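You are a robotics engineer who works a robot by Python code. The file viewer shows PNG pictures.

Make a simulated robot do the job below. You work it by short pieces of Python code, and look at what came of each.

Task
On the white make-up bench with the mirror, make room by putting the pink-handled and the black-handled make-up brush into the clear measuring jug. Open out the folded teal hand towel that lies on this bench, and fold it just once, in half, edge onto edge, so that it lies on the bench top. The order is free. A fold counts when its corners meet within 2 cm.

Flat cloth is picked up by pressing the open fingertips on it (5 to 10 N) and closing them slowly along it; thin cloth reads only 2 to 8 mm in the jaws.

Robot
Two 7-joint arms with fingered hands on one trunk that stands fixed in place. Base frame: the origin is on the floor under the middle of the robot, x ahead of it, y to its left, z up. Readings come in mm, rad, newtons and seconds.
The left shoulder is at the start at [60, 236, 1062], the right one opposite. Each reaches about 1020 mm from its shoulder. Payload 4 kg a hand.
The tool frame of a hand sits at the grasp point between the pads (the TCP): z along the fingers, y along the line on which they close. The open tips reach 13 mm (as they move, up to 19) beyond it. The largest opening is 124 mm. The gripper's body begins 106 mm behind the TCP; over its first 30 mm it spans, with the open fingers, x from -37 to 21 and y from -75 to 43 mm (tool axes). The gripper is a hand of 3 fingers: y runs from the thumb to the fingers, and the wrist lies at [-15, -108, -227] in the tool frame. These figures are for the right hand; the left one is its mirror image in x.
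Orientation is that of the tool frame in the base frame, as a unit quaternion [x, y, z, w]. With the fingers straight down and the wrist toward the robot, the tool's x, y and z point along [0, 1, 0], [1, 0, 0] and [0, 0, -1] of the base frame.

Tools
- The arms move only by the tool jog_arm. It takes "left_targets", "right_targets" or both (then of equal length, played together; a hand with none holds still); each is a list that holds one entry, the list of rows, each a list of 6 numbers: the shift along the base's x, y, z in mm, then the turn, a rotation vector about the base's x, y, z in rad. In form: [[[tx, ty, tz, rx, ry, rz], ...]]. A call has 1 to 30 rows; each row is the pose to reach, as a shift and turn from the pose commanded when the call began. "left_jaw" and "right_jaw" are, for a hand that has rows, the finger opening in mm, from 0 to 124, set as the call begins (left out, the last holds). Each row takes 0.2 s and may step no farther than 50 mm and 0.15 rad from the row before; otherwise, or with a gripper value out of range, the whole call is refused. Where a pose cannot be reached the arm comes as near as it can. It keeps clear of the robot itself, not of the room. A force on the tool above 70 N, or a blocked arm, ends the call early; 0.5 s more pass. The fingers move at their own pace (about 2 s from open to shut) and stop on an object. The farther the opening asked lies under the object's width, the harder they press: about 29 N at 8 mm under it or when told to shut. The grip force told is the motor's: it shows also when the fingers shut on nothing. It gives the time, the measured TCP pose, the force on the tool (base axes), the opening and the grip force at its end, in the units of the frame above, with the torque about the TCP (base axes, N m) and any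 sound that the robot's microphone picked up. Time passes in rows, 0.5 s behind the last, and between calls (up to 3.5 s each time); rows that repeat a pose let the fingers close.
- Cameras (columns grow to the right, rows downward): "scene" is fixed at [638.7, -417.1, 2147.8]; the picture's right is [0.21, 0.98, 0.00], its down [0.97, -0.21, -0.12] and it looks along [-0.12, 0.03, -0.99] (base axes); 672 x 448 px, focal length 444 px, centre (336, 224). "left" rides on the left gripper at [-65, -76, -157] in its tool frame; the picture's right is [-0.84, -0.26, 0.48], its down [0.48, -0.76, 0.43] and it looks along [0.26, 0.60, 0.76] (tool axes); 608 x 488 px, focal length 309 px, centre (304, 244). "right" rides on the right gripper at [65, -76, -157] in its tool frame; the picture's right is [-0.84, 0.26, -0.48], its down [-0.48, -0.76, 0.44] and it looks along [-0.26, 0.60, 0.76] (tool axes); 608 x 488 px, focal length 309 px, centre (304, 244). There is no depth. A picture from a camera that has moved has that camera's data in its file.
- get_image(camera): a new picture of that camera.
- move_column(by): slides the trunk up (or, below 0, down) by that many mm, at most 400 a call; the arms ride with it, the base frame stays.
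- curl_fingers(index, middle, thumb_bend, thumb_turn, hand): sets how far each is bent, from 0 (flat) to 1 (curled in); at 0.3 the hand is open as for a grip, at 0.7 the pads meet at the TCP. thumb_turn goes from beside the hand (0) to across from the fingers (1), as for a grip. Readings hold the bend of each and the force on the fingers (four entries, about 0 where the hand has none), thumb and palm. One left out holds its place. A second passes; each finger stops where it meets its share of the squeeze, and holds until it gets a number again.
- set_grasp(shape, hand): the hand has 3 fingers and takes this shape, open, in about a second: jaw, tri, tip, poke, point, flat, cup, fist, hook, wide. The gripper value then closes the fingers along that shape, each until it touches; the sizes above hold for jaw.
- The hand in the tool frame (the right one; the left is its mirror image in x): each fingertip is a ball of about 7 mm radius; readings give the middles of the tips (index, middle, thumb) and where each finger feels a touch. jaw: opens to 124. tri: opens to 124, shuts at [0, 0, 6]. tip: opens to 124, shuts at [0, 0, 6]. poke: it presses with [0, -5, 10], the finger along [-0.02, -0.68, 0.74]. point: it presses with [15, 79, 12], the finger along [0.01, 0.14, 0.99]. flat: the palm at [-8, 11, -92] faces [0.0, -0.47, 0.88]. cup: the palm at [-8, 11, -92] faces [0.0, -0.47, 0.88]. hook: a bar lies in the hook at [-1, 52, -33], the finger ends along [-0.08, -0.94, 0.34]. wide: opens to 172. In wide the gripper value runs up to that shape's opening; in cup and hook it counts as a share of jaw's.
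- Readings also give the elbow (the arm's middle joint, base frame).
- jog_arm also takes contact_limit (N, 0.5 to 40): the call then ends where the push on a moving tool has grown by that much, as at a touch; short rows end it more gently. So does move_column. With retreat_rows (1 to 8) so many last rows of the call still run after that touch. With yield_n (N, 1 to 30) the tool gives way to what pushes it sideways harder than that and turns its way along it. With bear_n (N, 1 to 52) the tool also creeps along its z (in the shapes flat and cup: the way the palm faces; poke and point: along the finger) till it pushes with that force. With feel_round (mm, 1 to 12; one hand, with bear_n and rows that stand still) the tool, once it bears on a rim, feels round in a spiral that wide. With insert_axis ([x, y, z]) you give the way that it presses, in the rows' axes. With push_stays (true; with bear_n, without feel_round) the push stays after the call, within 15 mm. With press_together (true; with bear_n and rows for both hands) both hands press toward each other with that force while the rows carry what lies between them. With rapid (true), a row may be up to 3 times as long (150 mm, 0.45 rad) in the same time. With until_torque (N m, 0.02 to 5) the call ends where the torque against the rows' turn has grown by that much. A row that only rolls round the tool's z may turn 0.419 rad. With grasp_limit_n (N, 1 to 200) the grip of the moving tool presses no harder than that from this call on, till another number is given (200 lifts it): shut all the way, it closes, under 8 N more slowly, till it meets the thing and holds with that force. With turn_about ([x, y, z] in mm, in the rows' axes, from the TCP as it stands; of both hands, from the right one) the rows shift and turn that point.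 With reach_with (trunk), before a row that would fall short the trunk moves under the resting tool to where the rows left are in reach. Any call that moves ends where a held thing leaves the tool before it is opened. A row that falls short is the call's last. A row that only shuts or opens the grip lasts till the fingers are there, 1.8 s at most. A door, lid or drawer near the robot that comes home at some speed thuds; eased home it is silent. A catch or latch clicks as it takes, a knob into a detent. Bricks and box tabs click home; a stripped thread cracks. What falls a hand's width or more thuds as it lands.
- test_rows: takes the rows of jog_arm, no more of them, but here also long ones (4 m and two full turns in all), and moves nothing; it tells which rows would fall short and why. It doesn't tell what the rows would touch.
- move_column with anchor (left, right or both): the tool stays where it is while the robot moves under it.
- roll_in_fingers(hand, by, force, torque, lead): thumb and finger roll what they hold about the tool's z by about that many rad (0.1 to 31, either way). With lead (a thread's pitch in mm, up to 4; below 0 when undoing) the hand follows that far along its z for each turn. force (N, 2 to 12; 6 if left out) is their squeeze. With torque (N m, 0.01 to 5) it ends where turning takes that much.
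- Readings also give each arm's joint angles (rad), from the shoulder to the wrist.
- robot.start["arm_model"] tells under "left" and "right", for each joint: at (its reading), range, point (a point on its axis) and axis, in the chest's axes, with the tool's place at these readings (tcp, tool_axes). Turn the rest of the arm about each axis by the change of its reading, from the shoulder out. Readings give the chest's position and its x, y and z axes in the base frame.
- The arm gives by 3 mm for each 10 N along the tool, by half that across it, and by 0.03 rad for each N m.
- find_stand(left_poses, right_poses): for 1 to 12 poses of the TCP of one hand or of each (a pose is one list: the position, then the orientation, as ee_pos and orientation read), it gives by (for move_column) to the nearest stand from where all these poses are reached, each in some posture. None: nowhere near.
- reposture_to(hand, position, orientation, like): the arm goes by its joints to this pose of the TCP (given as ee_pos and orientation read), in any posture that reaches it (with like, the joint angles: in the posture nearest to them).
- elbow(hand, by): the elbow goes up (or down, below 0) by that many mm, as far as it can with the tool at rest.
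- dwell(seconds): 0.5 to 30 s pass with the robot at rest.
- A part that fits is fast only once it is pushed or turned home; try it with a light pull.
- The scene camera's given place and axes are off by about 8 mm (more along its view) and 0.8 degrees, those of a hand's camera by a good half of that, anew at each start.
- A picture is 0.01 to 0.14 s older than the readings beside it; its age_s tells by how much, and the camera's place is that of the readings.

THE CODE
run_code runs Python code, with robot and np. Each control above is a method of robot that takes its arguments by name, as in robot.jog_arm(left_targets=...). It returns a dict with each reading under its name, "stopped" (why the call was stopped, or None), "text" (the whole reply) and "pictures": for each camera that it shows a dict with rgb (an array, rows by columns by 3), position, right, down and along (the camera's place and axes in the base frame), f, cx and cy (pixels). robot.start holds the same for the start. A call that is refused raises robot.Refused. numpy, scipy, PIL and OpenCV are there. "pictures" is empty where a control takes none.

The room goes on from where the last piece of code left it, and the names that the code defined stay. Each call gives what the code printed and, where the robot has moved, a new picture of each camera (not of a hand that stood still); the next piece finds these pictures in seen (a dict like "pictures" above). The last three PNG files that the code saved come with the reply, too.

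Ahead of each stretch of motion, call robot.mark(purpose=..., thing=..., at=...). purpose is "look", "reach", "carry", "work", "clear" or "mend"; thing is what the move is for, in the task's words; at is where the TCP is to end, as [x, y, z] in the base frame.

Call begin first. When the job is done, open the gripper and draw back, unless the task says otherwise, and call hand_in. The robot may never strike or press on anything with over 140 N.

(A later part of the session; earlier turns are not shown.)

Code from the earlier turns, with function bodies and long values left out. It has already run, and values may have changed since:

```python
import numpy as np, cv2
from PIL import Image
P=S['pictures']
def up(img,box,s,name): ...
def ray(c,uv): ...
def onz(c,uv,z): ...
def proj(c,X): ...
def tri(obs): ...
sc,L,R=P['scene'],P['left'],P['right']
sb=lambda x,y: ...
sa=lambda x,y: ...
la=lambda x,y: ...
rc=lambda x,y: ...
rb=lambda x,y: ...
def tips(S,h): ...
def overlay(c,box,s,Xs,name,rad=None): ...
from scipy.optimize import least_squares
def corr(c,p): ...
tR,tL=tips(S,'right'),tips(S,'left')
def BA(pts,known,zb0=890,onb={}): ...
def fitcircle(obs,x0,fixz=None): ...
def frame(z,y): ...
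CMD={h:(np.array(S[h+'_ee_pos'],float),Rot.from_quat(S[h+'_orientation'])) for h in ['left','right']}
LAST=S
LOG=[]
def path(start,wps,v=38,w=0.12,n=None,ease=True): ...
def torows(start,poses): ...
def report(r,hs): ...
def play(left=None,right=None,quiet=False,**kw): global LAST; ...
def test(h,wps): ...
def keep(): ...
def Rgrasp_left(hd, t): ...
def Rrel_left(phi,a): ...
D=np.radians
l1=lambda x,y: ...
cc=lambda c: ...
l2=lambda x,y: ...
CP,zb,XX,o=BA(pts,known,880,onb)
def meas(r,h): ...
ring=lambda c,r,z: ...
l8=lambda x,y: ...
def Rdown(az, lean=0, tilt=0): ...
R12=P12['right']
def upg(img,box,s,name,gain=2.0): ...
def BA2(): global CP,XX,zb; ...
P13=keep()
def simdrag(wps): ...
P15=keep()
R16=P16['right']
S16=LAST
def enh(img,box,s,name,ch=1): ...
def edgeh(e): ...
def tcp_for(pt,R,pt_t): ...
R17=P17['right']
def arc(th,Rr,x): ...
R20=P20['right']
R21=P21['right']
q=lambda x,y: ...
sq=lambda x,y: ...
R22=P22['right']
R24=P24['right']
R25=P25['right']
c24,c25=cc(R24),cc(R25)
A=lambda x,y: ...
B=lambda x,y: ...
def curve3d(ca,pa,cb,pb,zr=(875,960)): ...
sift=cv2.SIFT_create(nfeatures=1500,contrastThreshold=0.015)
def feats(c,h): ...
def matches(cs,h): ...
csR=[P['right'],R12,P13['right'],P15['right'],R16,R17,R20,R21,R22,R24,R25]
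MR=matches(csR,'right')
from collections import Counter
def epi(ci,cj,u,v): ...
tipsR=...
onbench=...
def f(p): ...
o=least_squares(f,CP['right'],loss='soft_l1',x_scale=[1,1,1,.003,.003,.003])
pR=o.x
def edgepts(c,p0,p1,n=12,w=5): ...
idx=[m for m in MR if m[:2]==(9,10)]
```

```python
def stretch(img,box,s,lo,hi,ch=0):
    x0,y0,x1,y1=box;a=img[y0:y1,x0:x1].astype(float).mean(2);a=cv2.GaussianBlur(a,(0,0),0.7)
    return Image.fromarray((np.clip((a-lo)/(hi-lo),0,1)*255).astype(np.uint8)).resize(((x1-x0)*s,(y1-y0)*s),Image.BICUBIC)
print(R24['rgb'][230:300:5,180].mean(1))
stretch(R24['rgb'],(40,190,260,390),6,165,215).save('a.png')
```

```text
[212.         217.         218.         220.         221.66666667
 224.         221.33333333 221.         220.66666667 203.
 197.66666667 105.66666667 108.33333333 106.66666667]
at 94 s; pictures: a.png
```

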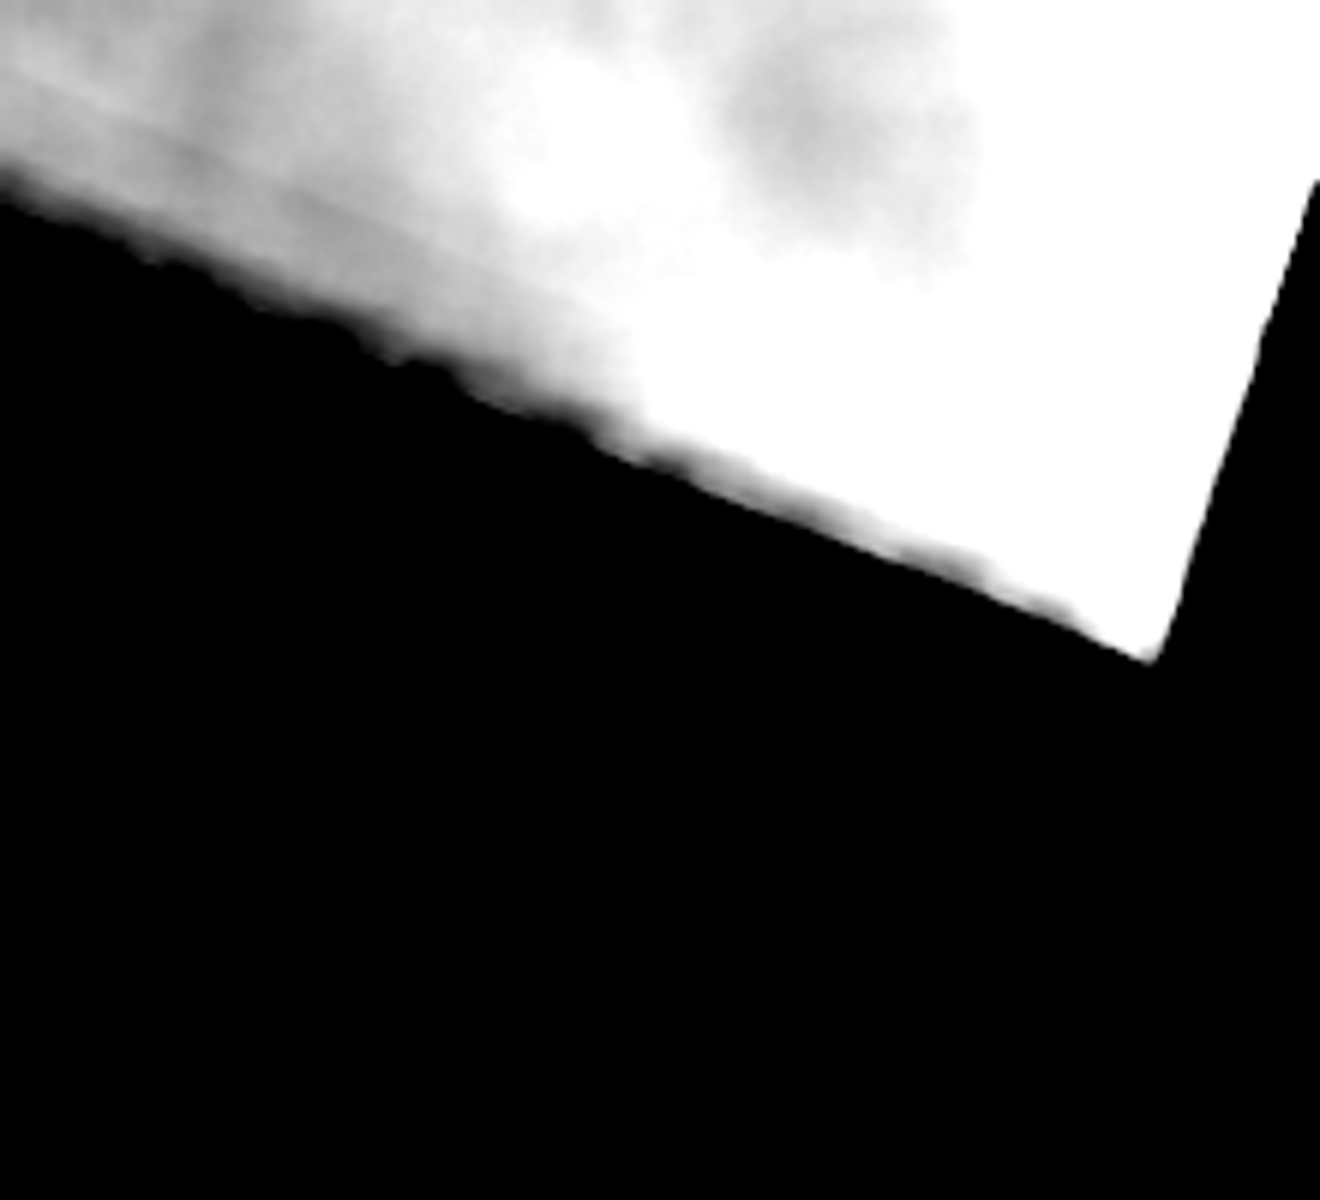

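```python
for z in (900,907): print([np.round(onz(c25,B(*p),z)[:2],1).tolist() for p in [(410,805),(480,865),(600,940),(700,1010),(755,1050)]],[np.round(onz(c24,A(*p),z)[:2],1).tolist() for p in [(620,838),(720,857),(860,861),(1000,864),(1050,865)]])
Re5=Rdown(-79,-20)
g5=tcp_for([482,-874.5,901.8],Re5,np.array([-0.4,20.5,5.2]));print(g5,g5+Re5.apply([0,-21,8.4]))
robot.mark(purpose="reach",thing="teal hand towel",at=np.round(g5).tolist())
po=path(CMD['right'],[(g5+[-8,-8,26],Re5),(g5+[0,-2,9],Re5)],v=18)+[(g5+[0,-0.5,3],Re5),(g5,Re5),(g5,Re5),(g5,Re5)]
print(robot.test_rows(right_targets=[torows(CMD['right'],po)])['text'])
r=play(right=po,right_jaw=27)
print(np.round(tips(r,'right'),1))
```

```text
[[500.4, -858.9], [490.7, -859.7], [476.1, -863.4], [462.9, -865.9], [455.4, -867.2]] [[500.8, -857.5], [490.3, -857.9], [475.8, -860.8], [460.4, -864.0], [454.6, -865.3]]
[[499.3, -856.9], [489.9, -857.8], [475.7, -861.3], [463.0, -863.7], [455.8, -865.0]] [[500.5, -857.3], [490.4, -857.8], [476.4, -860.6], [461.5, -863.7], [455.9, -864.9]]
[ 479.05631858 -857.25973468  913.69781457] [ 474.7427923  -835.06856578  912.98681956]
every row is in reach
right fingertips at the last pose, as now bent (base frame): [[492.0, -880.0, 901.0], [475.0, -883.0, 901.0], [474.0, -829.0, 917.0]]
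stopped: None t 96.1
right pos [479.3, -857.1, 914.0] F [-0.1, 0.6, 1.1] w 28.0 gf 0.0 ff [0.0, 0.0, 0.0, 0.0, 0.0, 0.1]
   tips [[8.0, 19.8, 4.9], [-8.7, 21.6, 4.6], [-0.1, -21.6, 8.0]] q [1.07, 0.724, 0.326, 0.887, -0.649, 1.061, 0.668] elb [212.5, -566.0, 1226.9]
[[ 490.4 -872.2  902.7]
 [ 474.3 -877.1  902.3]
 [ 474.9 -834.5  913.8]]
at 96 s; pictures: scene, right
```

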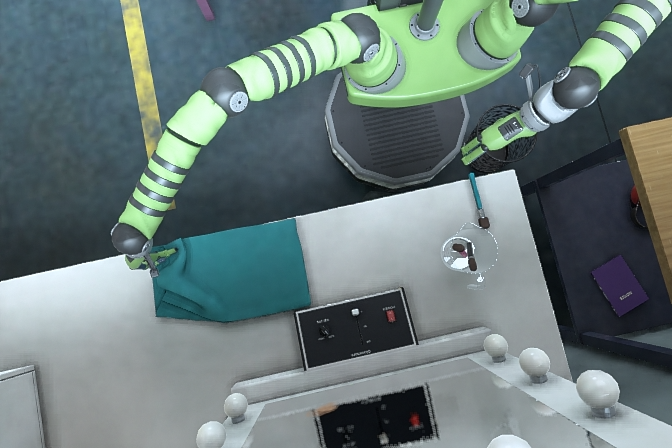

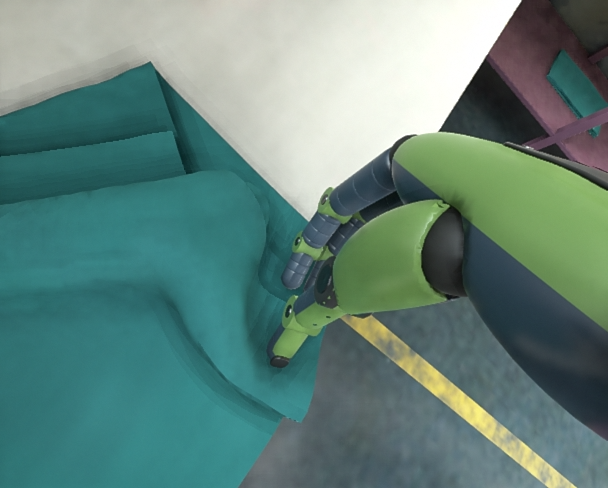

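```python
P26=keep();R26=P26['right']
enh(R26['rgb'],(220,210,360,400),7,'a.png')
```

```text
at 96 s; pictures: a.png
```

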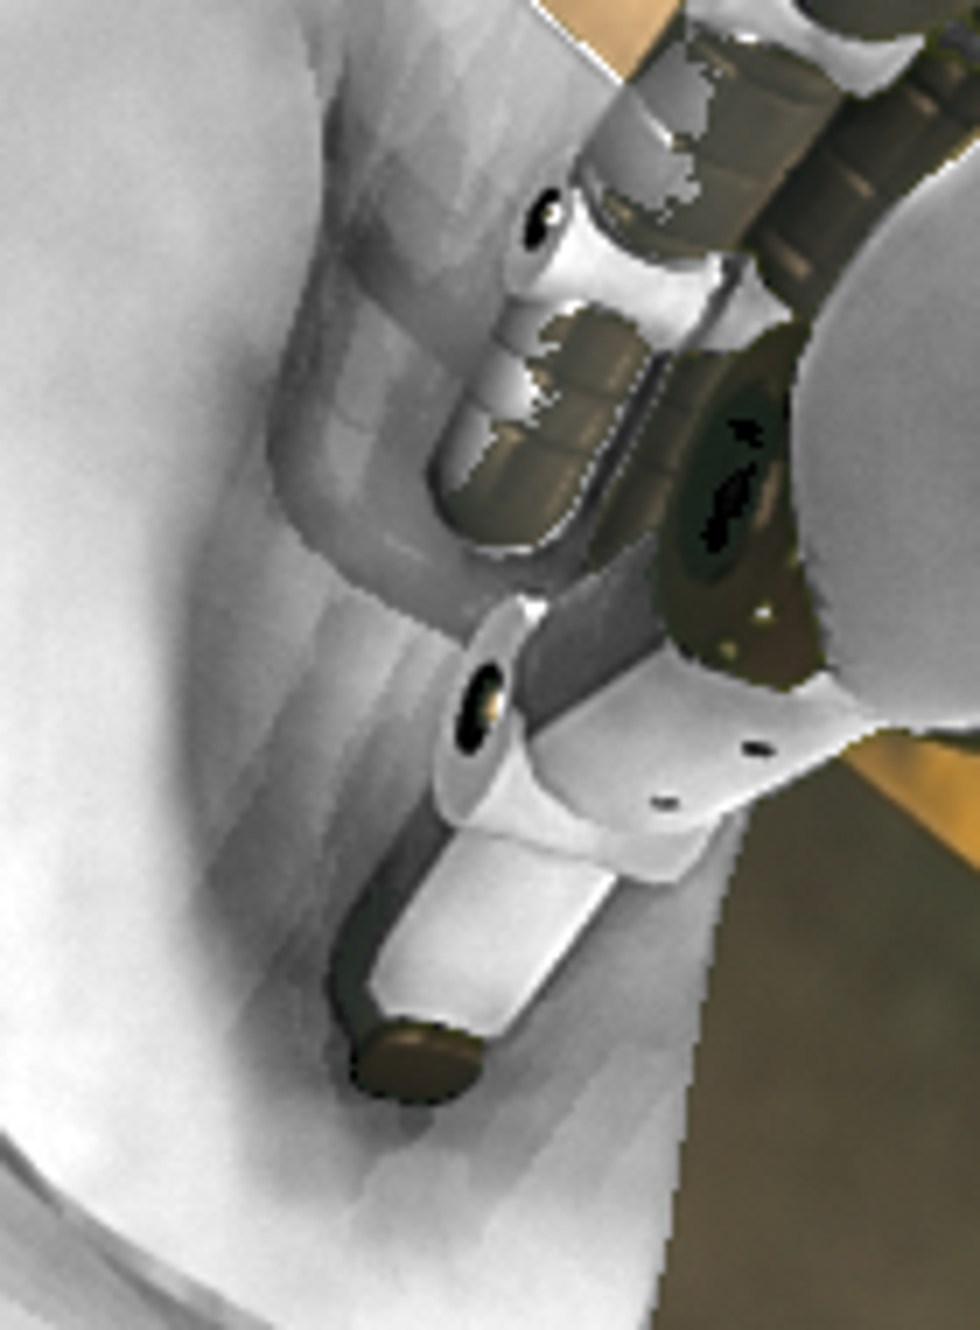

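```python
robot.mark(purpose="work",thing="teal hand towel",at=[479,-856,912])
g6=g5+[0,1.0,-2.3]
r=play(right=[(g6,Re5)]*2,quiet=True);print(r['right_wrist_force'],np.round(tips(r,'right'),1))
r=play(right=[(g6,Re5)]*7,right_jaw=0,grasp_limit_n=6)
print(np.round(tips(r,'right'),1))
```

```text
[-0.6, 0.4, 1.7] [[ 491.2 -872.7  901. ]
 [ 475.1 -877.6  900.7]
 [ 475.6 -835.   912.3]]
stopped: None t 98.7
right pos [480.4, -857.5, 912.1] F [0.3, -0.2, 0.7] w 0.1 gf 5.8 ff [0.1, 0.0, 0.0, 0.0, 0.0, 0.0]
   tips [[7.7, 3.6, 5.1], [-8.9, 4.8, 4.6], [-1.1, -8.1, 6.8]] q [1.07, 0.723, 0.325, 0.895, -0.651, 1.054, 0.674] elb [211.3, -566.3, 1231.6]
[[ 488.3 -857.7  906.1]
 [ 472.2 -862.1  906.1]
 [ 477.5 -848.   908.5]]
at 99 s; pictures: scene, right
```

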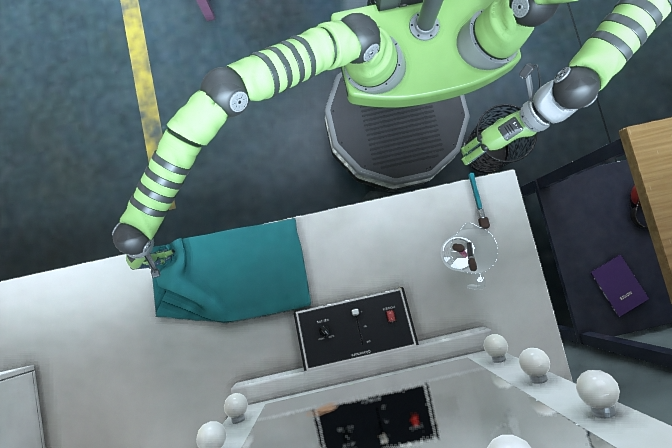

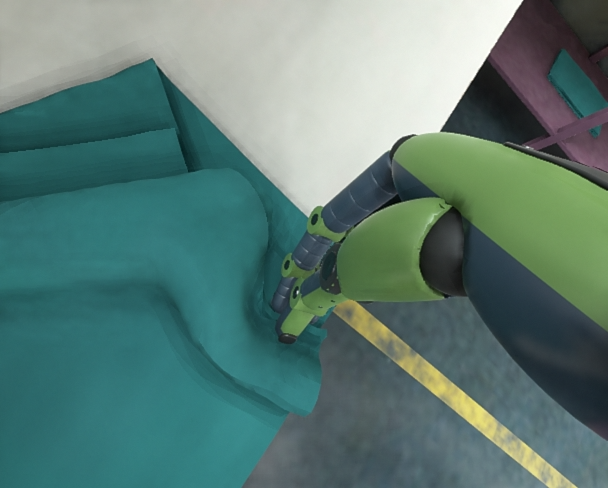

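```python
P27=keep();R27=P27['right']
enh(R27['rgb'],(230,240,360,380),9,'a.png')
upg(R27['rgb'],(240,255,350,365),11,'b.png',2.2)
```

```text
at 99 s; pictures: a.png, b.png
```

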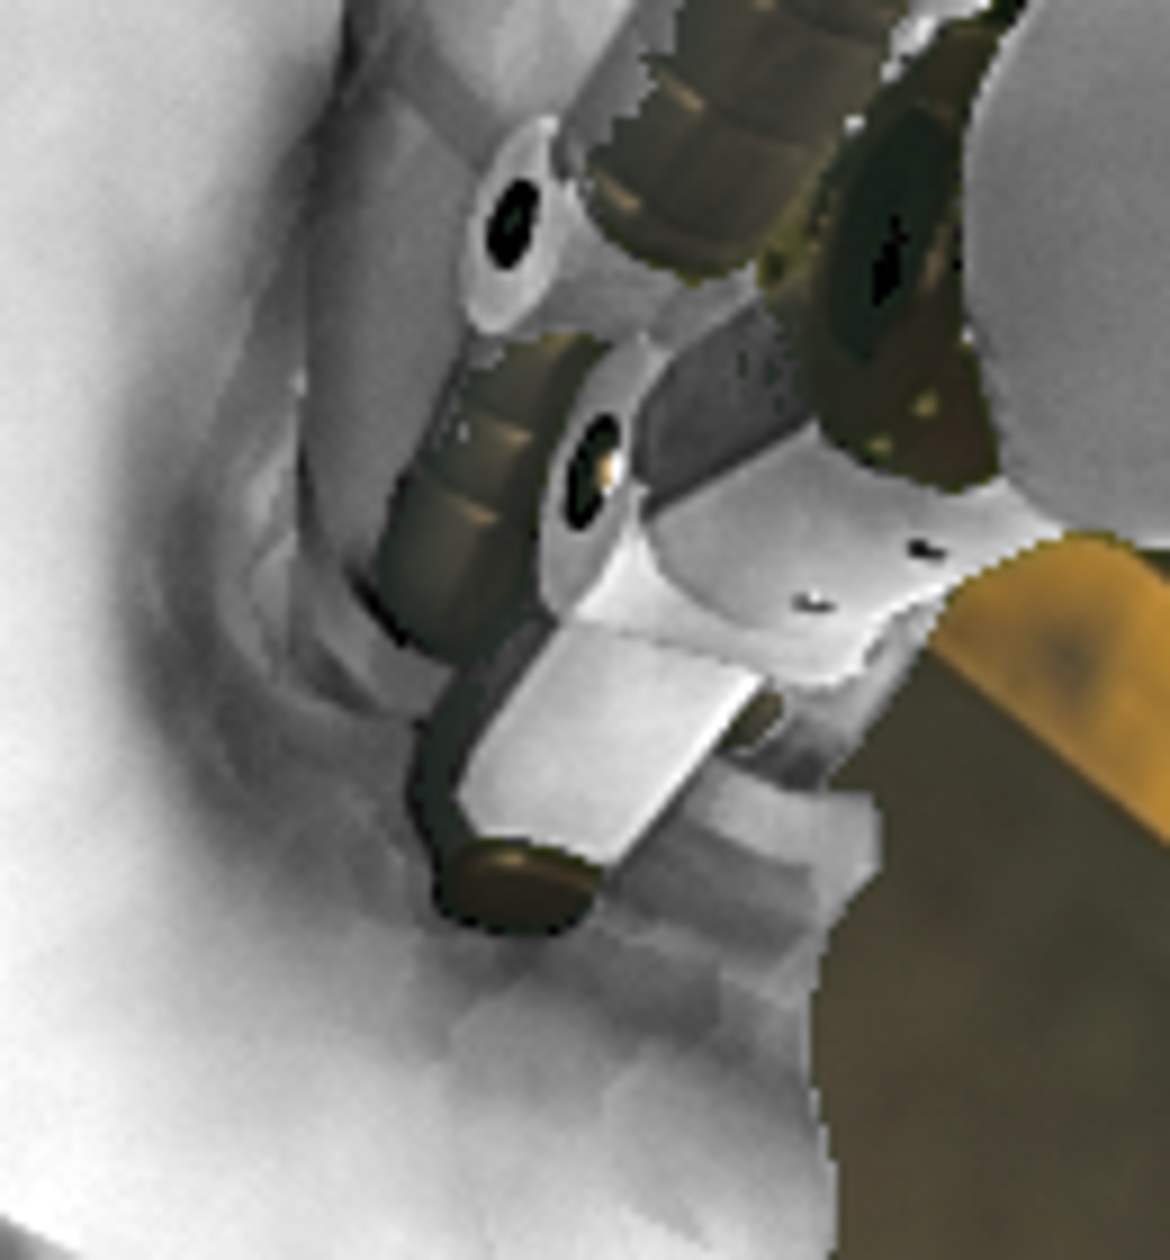

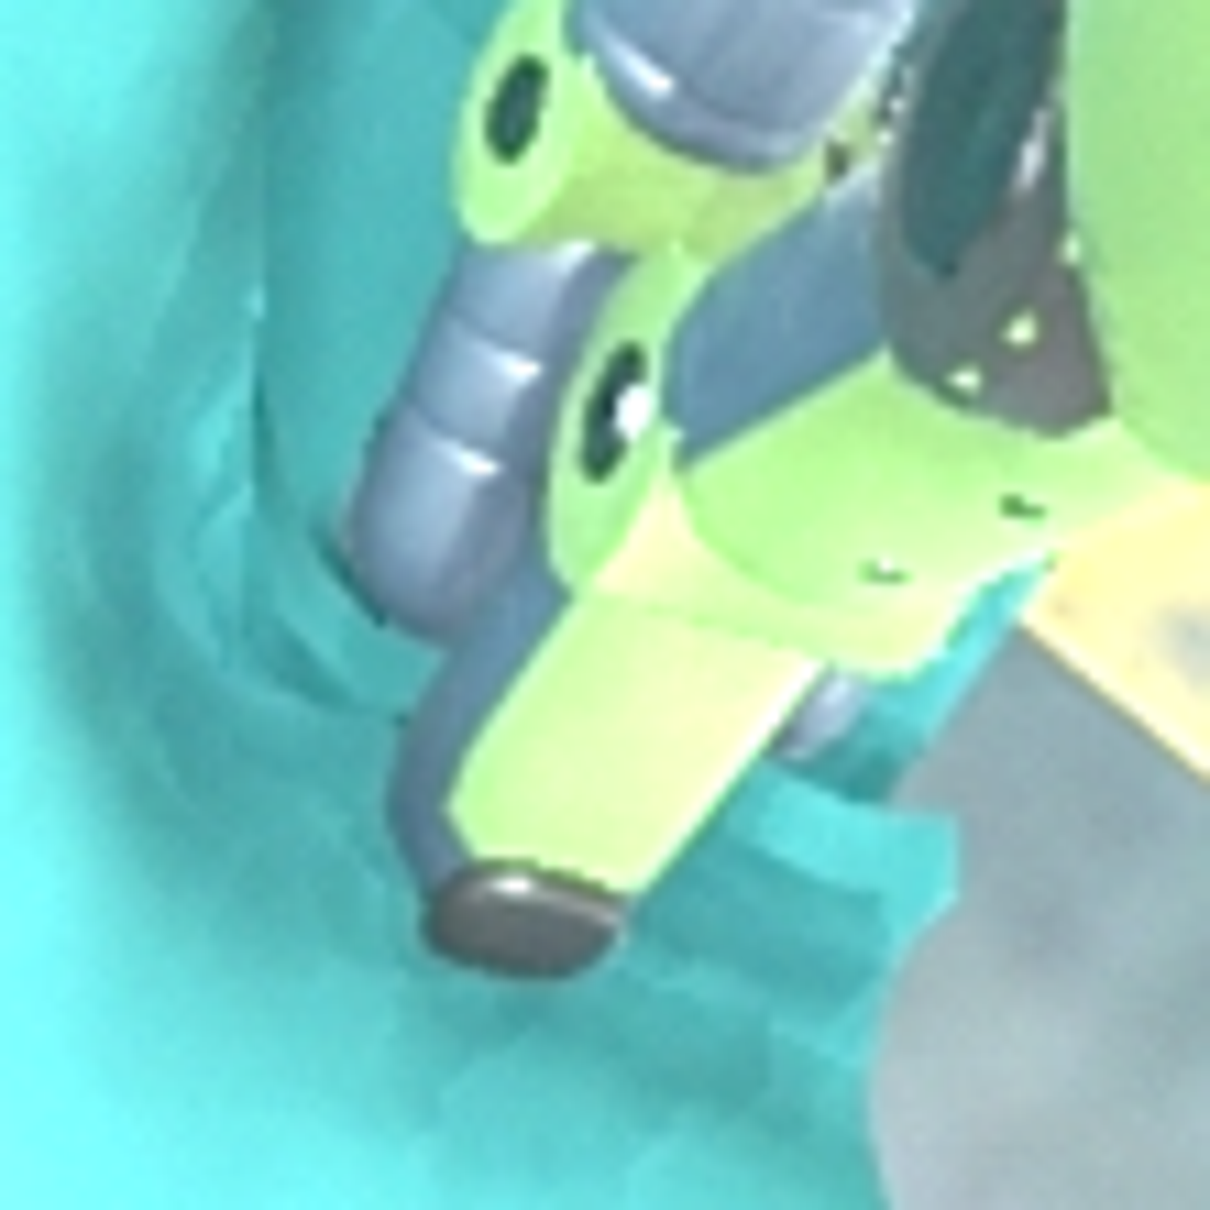

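```python
r=play(right=[(g6,Re5)],right_jaw=0,grasp_limit_n=11,quiet=True);print(r['right_width'],r['right_fingertips'])
r=play(right=path(CMD['right'],[(g6+[2,8,25],Re5),(g6+[8,22,65],Re5)],v=12))
```

```text
0.1 [[7.6, 1.7, 3.5], [-8.9, 4.8, 4.6], [0.2, -6.5, 6.4]]
stopped: None t 101.4
right pos [488.5, -834.3, 977.4] F [1.2, -0.6, 0.2] w 0.1 gf 11.0 ff [0.0, 0.0, 0.0, 0.0, 0.1, 0.0]
   tips [[7.6, 1.7, 3.5], [-8.9, 4.8, 4.6], [0.2, -6.5, 6.4]] q [1.026, 0.634, 0.319, 0.906, -0.628, 1.143, 0.679] elb [208.0, -546.2, 1265.6]
at 101 s; pictures: scene, right
```

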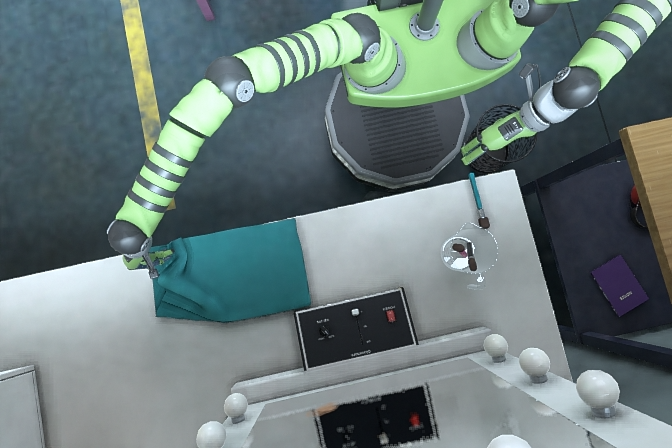

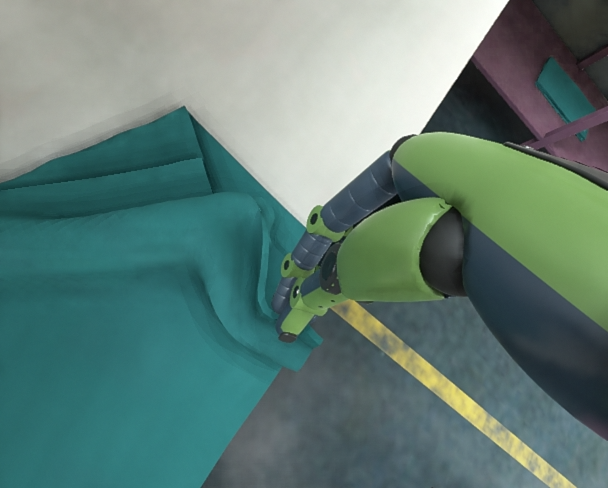

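```python
P28=keep();R28=P28['right']
enh(R28['rgb'],(170,170,360,390),6,'a.png')
```

```text
at 101 s; pictures: a.png
```

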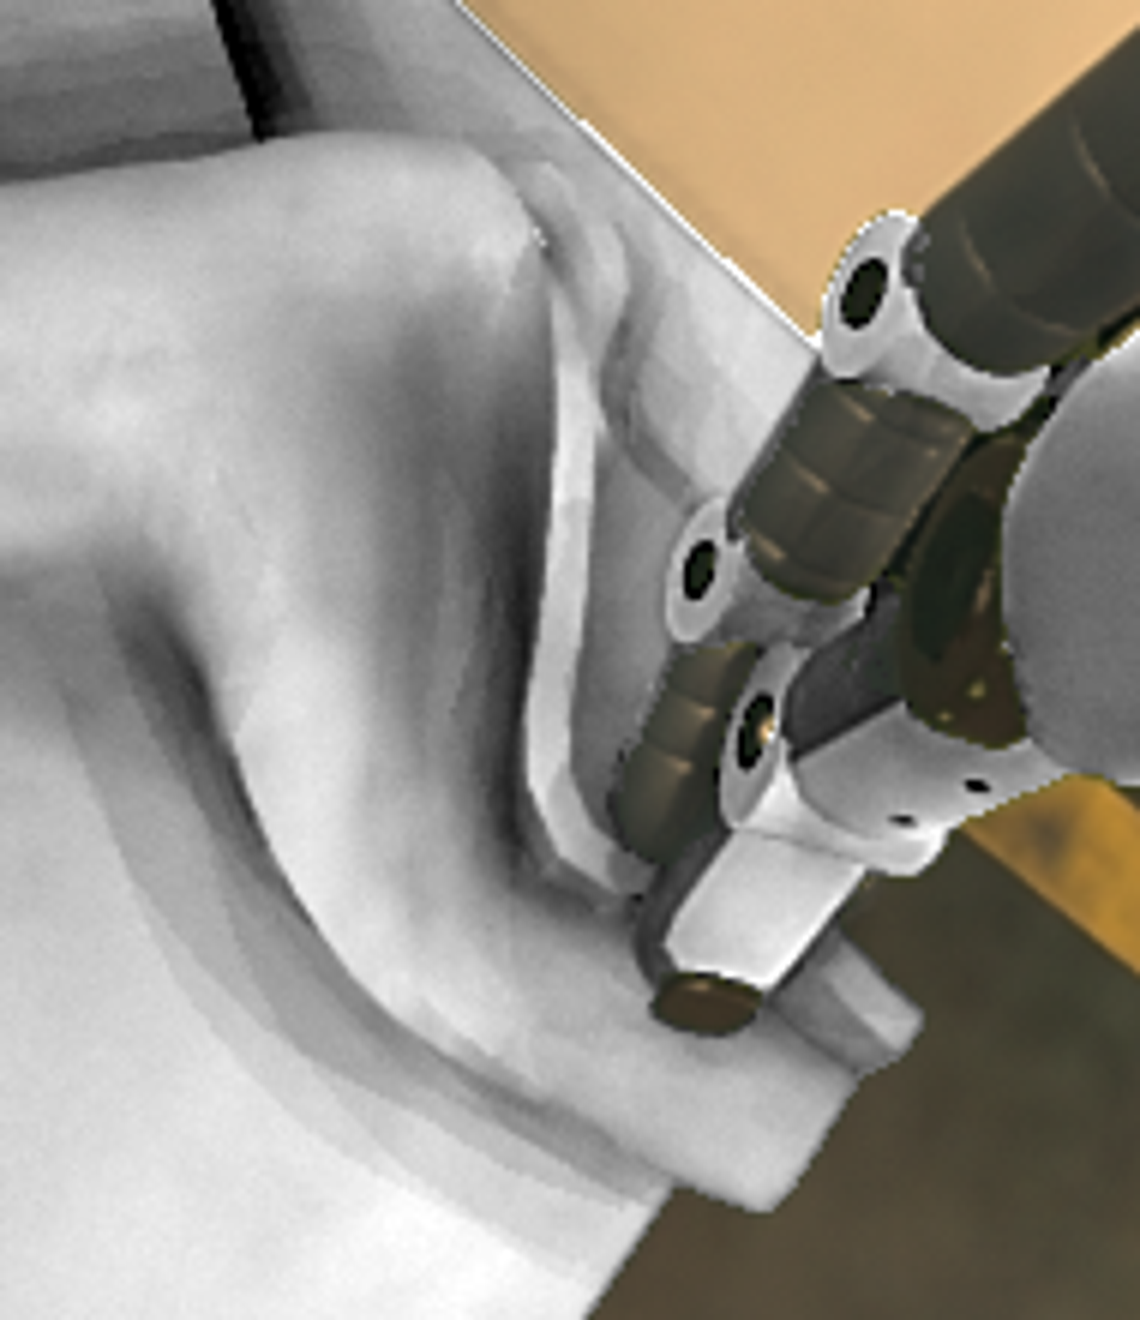

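```python
robot.mark(purpose="work",thing="teal hand towel",at=[497,-280,900])
wps=[([505,-775,1085],Rdown(-79,-16)),([525,-640,1185],Rdown(-76,-8)),([530,-500,1215],Rdown(-72,0))]
po=path(CMD['right'],wps,v=26);print(len(po))
r=play(right=po)
```

```text
19
stopped: None t 105.8
right pos [531.1, -499.6, 1215.4] F [0.8, -0.6, -0.6] w 0.1 gf 11.4 ff [0.0, 0.0, 0.1, 0.1, 0.0, 0.1]
   tips [[7.6, 1.7, 3.5], [-8.9, 4.8, 4.6], [0.2, -6.5, 6.4]] q [0.506, 0.03, 0.459, 1.592, -0.986, 1.319, 1.335] elb [111.7, -379.0, 1429.7]
at 106 s; pictures: scene, right
```

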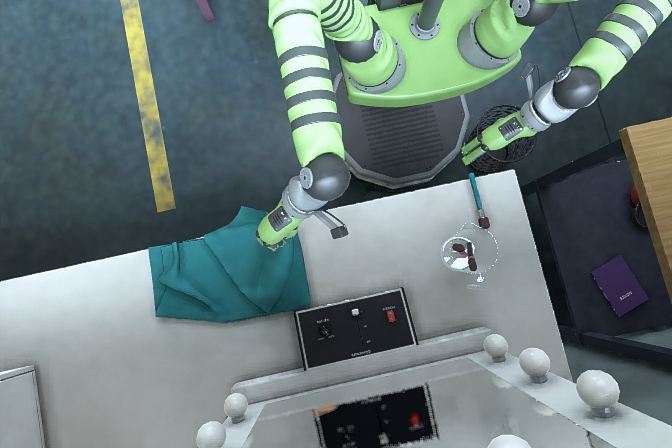

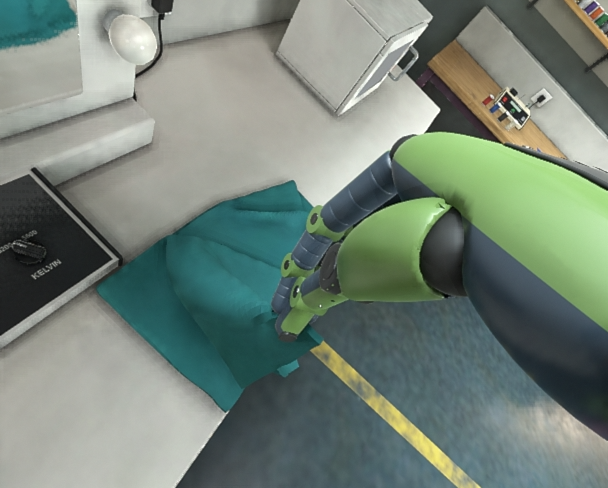

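```python
P29=keep();R29=P29['right']
enh(P29['scene']['rgb'],(135,190,335,335),7,'a.png')
L29=robot.get_image(camera='left')['pictures']['left'];L29['name']='left'
up(L29['rgb'],(170,0,420,170),6,'b.png')
```

```text
at 107 s; pictures: a.png, b.png
```

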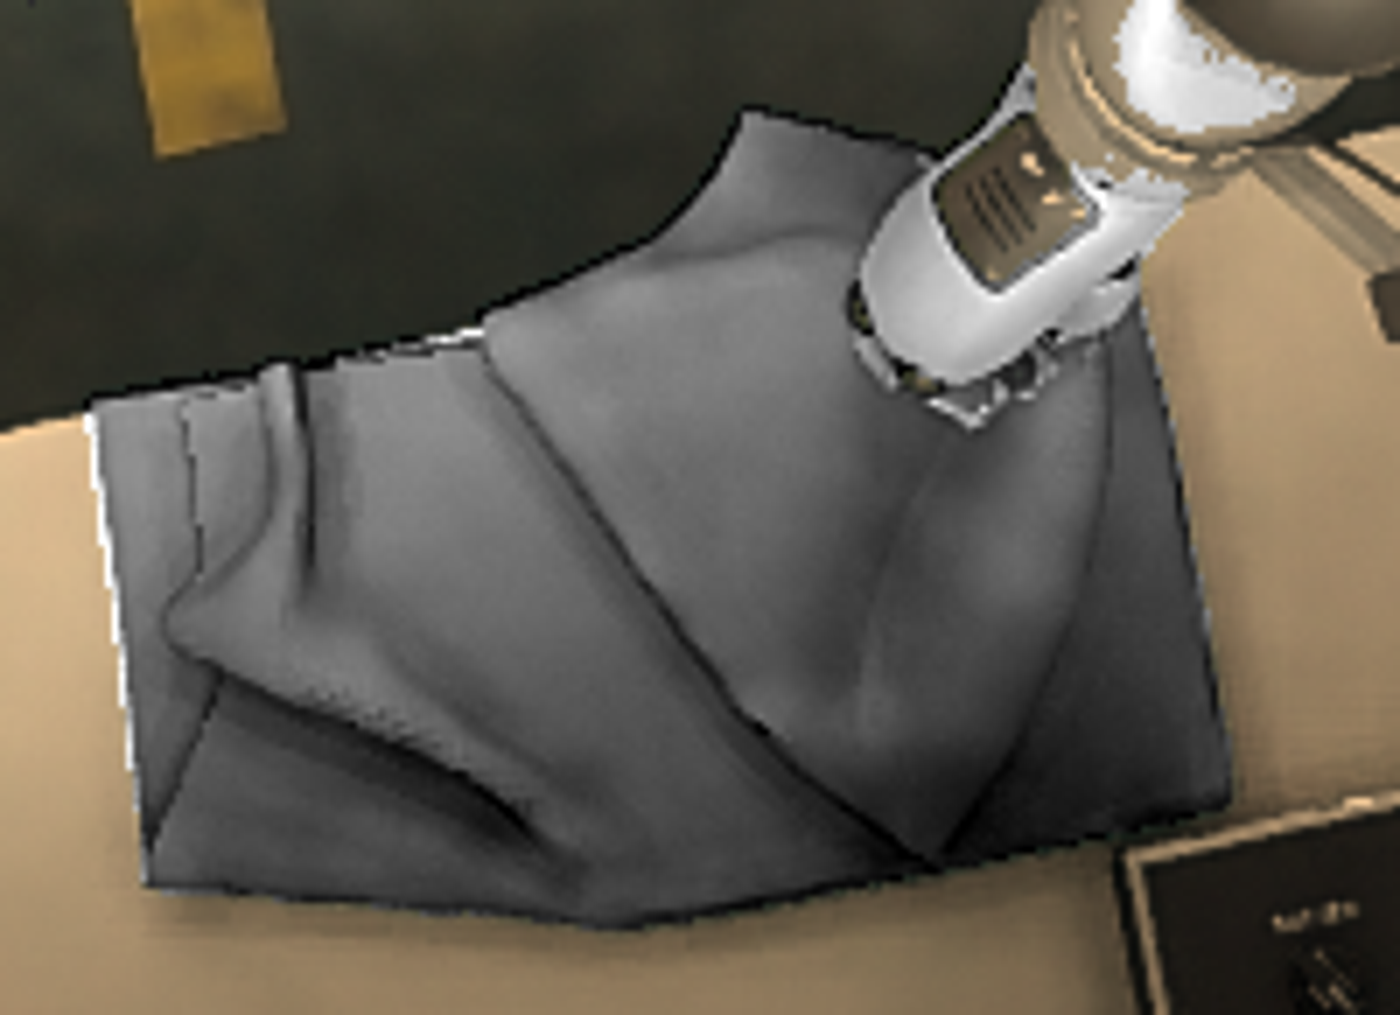

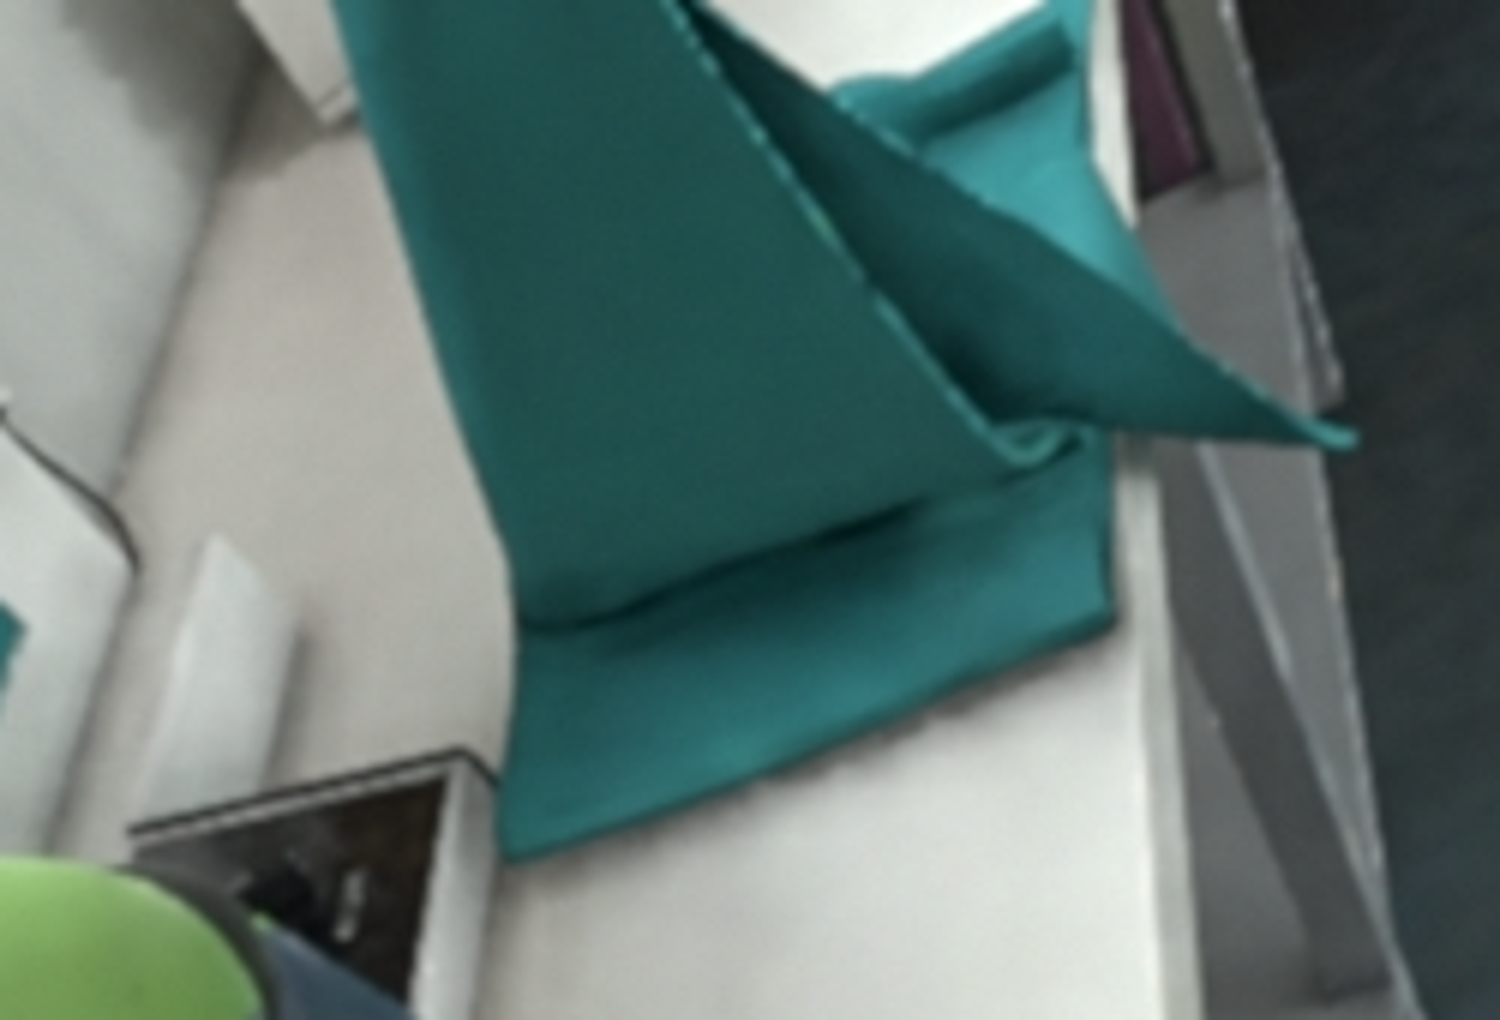

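```python
RhR=Rdown(-118,0,0);pR_=np.array([512,-410,1205.])
xR=RhR.apply([1,0,0]);yR=RhR.apply([0,1,0]);print(xR,yR)
def RL(pitch): return frame(xR*np.cos(D(pitch))+np.array([0,0,-np.sin(D(pitch))]),yR)
RhL=RL(15);print(RhL.as_matrix().round(2))
gL=pR_-xR*14+[0,0,-38];preL=gL-RhL.apply([0,0,1])*75
wl=[(preL,RhL)];wr=[(pR_,RhR)]
n=max(len(path(CMD['left'],wl)),len(path(CMD['right'],wr,v=25)));print(n,preL)
pl=path(CMD['left'],wl,n=n);pr=path(CMD['right'],wr,n=n)
print(robot.test_rows(left_targets=[torows(CMD['left'],pl+[(gL,RhL)])],right_targets=[torows(CMD['right'],pr+[pr[-1]])])['text'])
test('left',[(gL,RhL),([480,-300,1200],Rdown(-60,30)),([480,-180,1400],Rdown(-15,0)),([690,-180,1140],Rdown(-15,20)),([475,-180,900],Rdown(-15,40))])
```

```text
[ 0.88294759 -0.46947156  0.        ] [-0.46947156 -0.88294759  0.        ]
[[ 0.23 -0.47  0.85]
 [-0.12 -0.88 -0.45]
 [ 0.97  0.   -0.26]]
15 [ 435.67409246 -369.41679508 1186.41142838]
every row is in reach
left fingertips at the last pose, as now bent (base frame): [[488.0, -434.0, 1159.0], [492.0, -435.0, 1176.0], [521.0, -379.0, 1167.0]]
right fingertips at the last pose, as now bent (base frame): [[519.0, -416.0, 1202.0], [502.0, -411.0, 1201.0], [516.0, -405.0, 1199.0]]
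every row is in reach
left fingertips at the last pose, as now bent (base frame): [[500.0, -196.0, 918.0], [504.0, -179.0, 917.0], [456.0, -176.0, 875.0]]
at 107 s; pictures: scene
```

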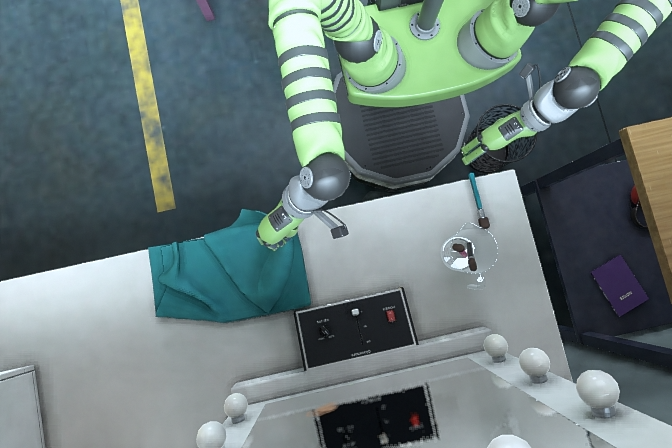

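```python
robot.mark(purpose="reach",thing="teal hand towel",at=np.round(gL).tolist())
r=play(left=pl,right=pr,left_jaw=50)
```

```text
stopped: None t 110.3
left pos [436.0, -370.6, 1188.0] F [0.4, 0.0, -0.1] w 49.8 gf 0.0 ff [0.0, 0.1, 0.0, 0.0, 0.1, 0.0]
   tips [[-8.0, 32.4, 5.6], [9.2, 31.9, 6.1], [1.2, -33.4, 7.8]] q [-0.576, 0.677, 0.675, 1.894, -2.606, 0.466, 0.742] elb [273.9, 178.2, 1389.9]
right pos [512.3, -411.0, 1206.9] F [1.4, 0.8, -1.3] w 0.1 gf 11.2 ff [0.1, 0.0, 0.0, 0.1, 0.1, 0.0]
   tips [[7.6, 1.7, 3.5], [-8.8, 5.3, 5.8], [-1.4, -7.2, 6.8]] q [0.347, 0.232, 0.583, 1.489, -0.969, 1.972, 2.222] elb [183.5, -386.1, 1409.5]
at 110 s; pictures: scene, right, left
```

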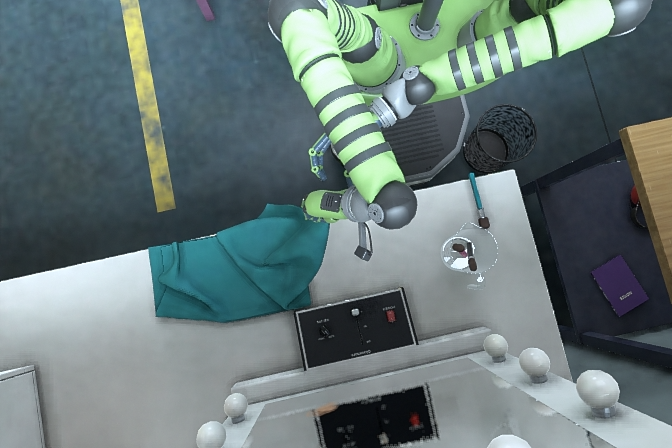

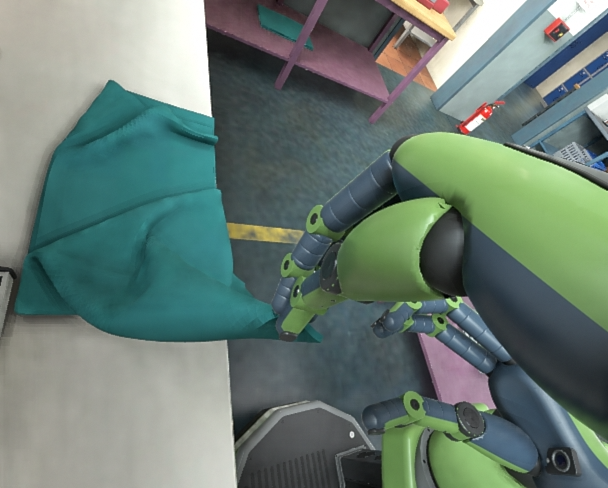

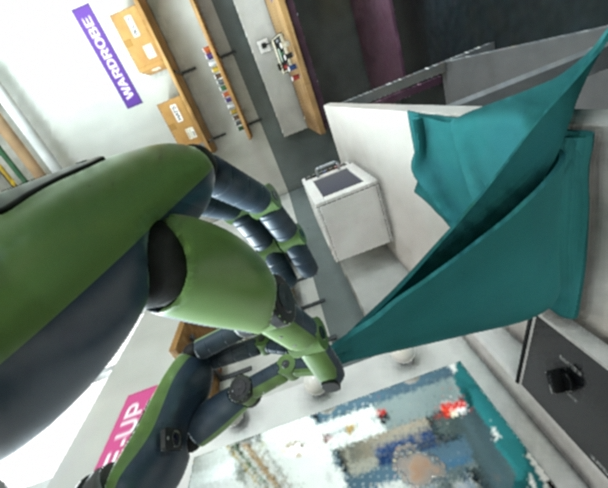

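```python
P30=keep();R30=P30['right'];L30=P30['left'];S30=LAST
upg(L30['rgb'],(290,200,500,400),6,'a.png',1.9)
upg(R30['rgb'],(200,260,360,370),9,'b.png',1.9)
upg(L30['rgb'],(400,20,608,340),4,'c.png',1.9)
```

```text
at 110 s; pictures: a.png, b.png, c.png
```

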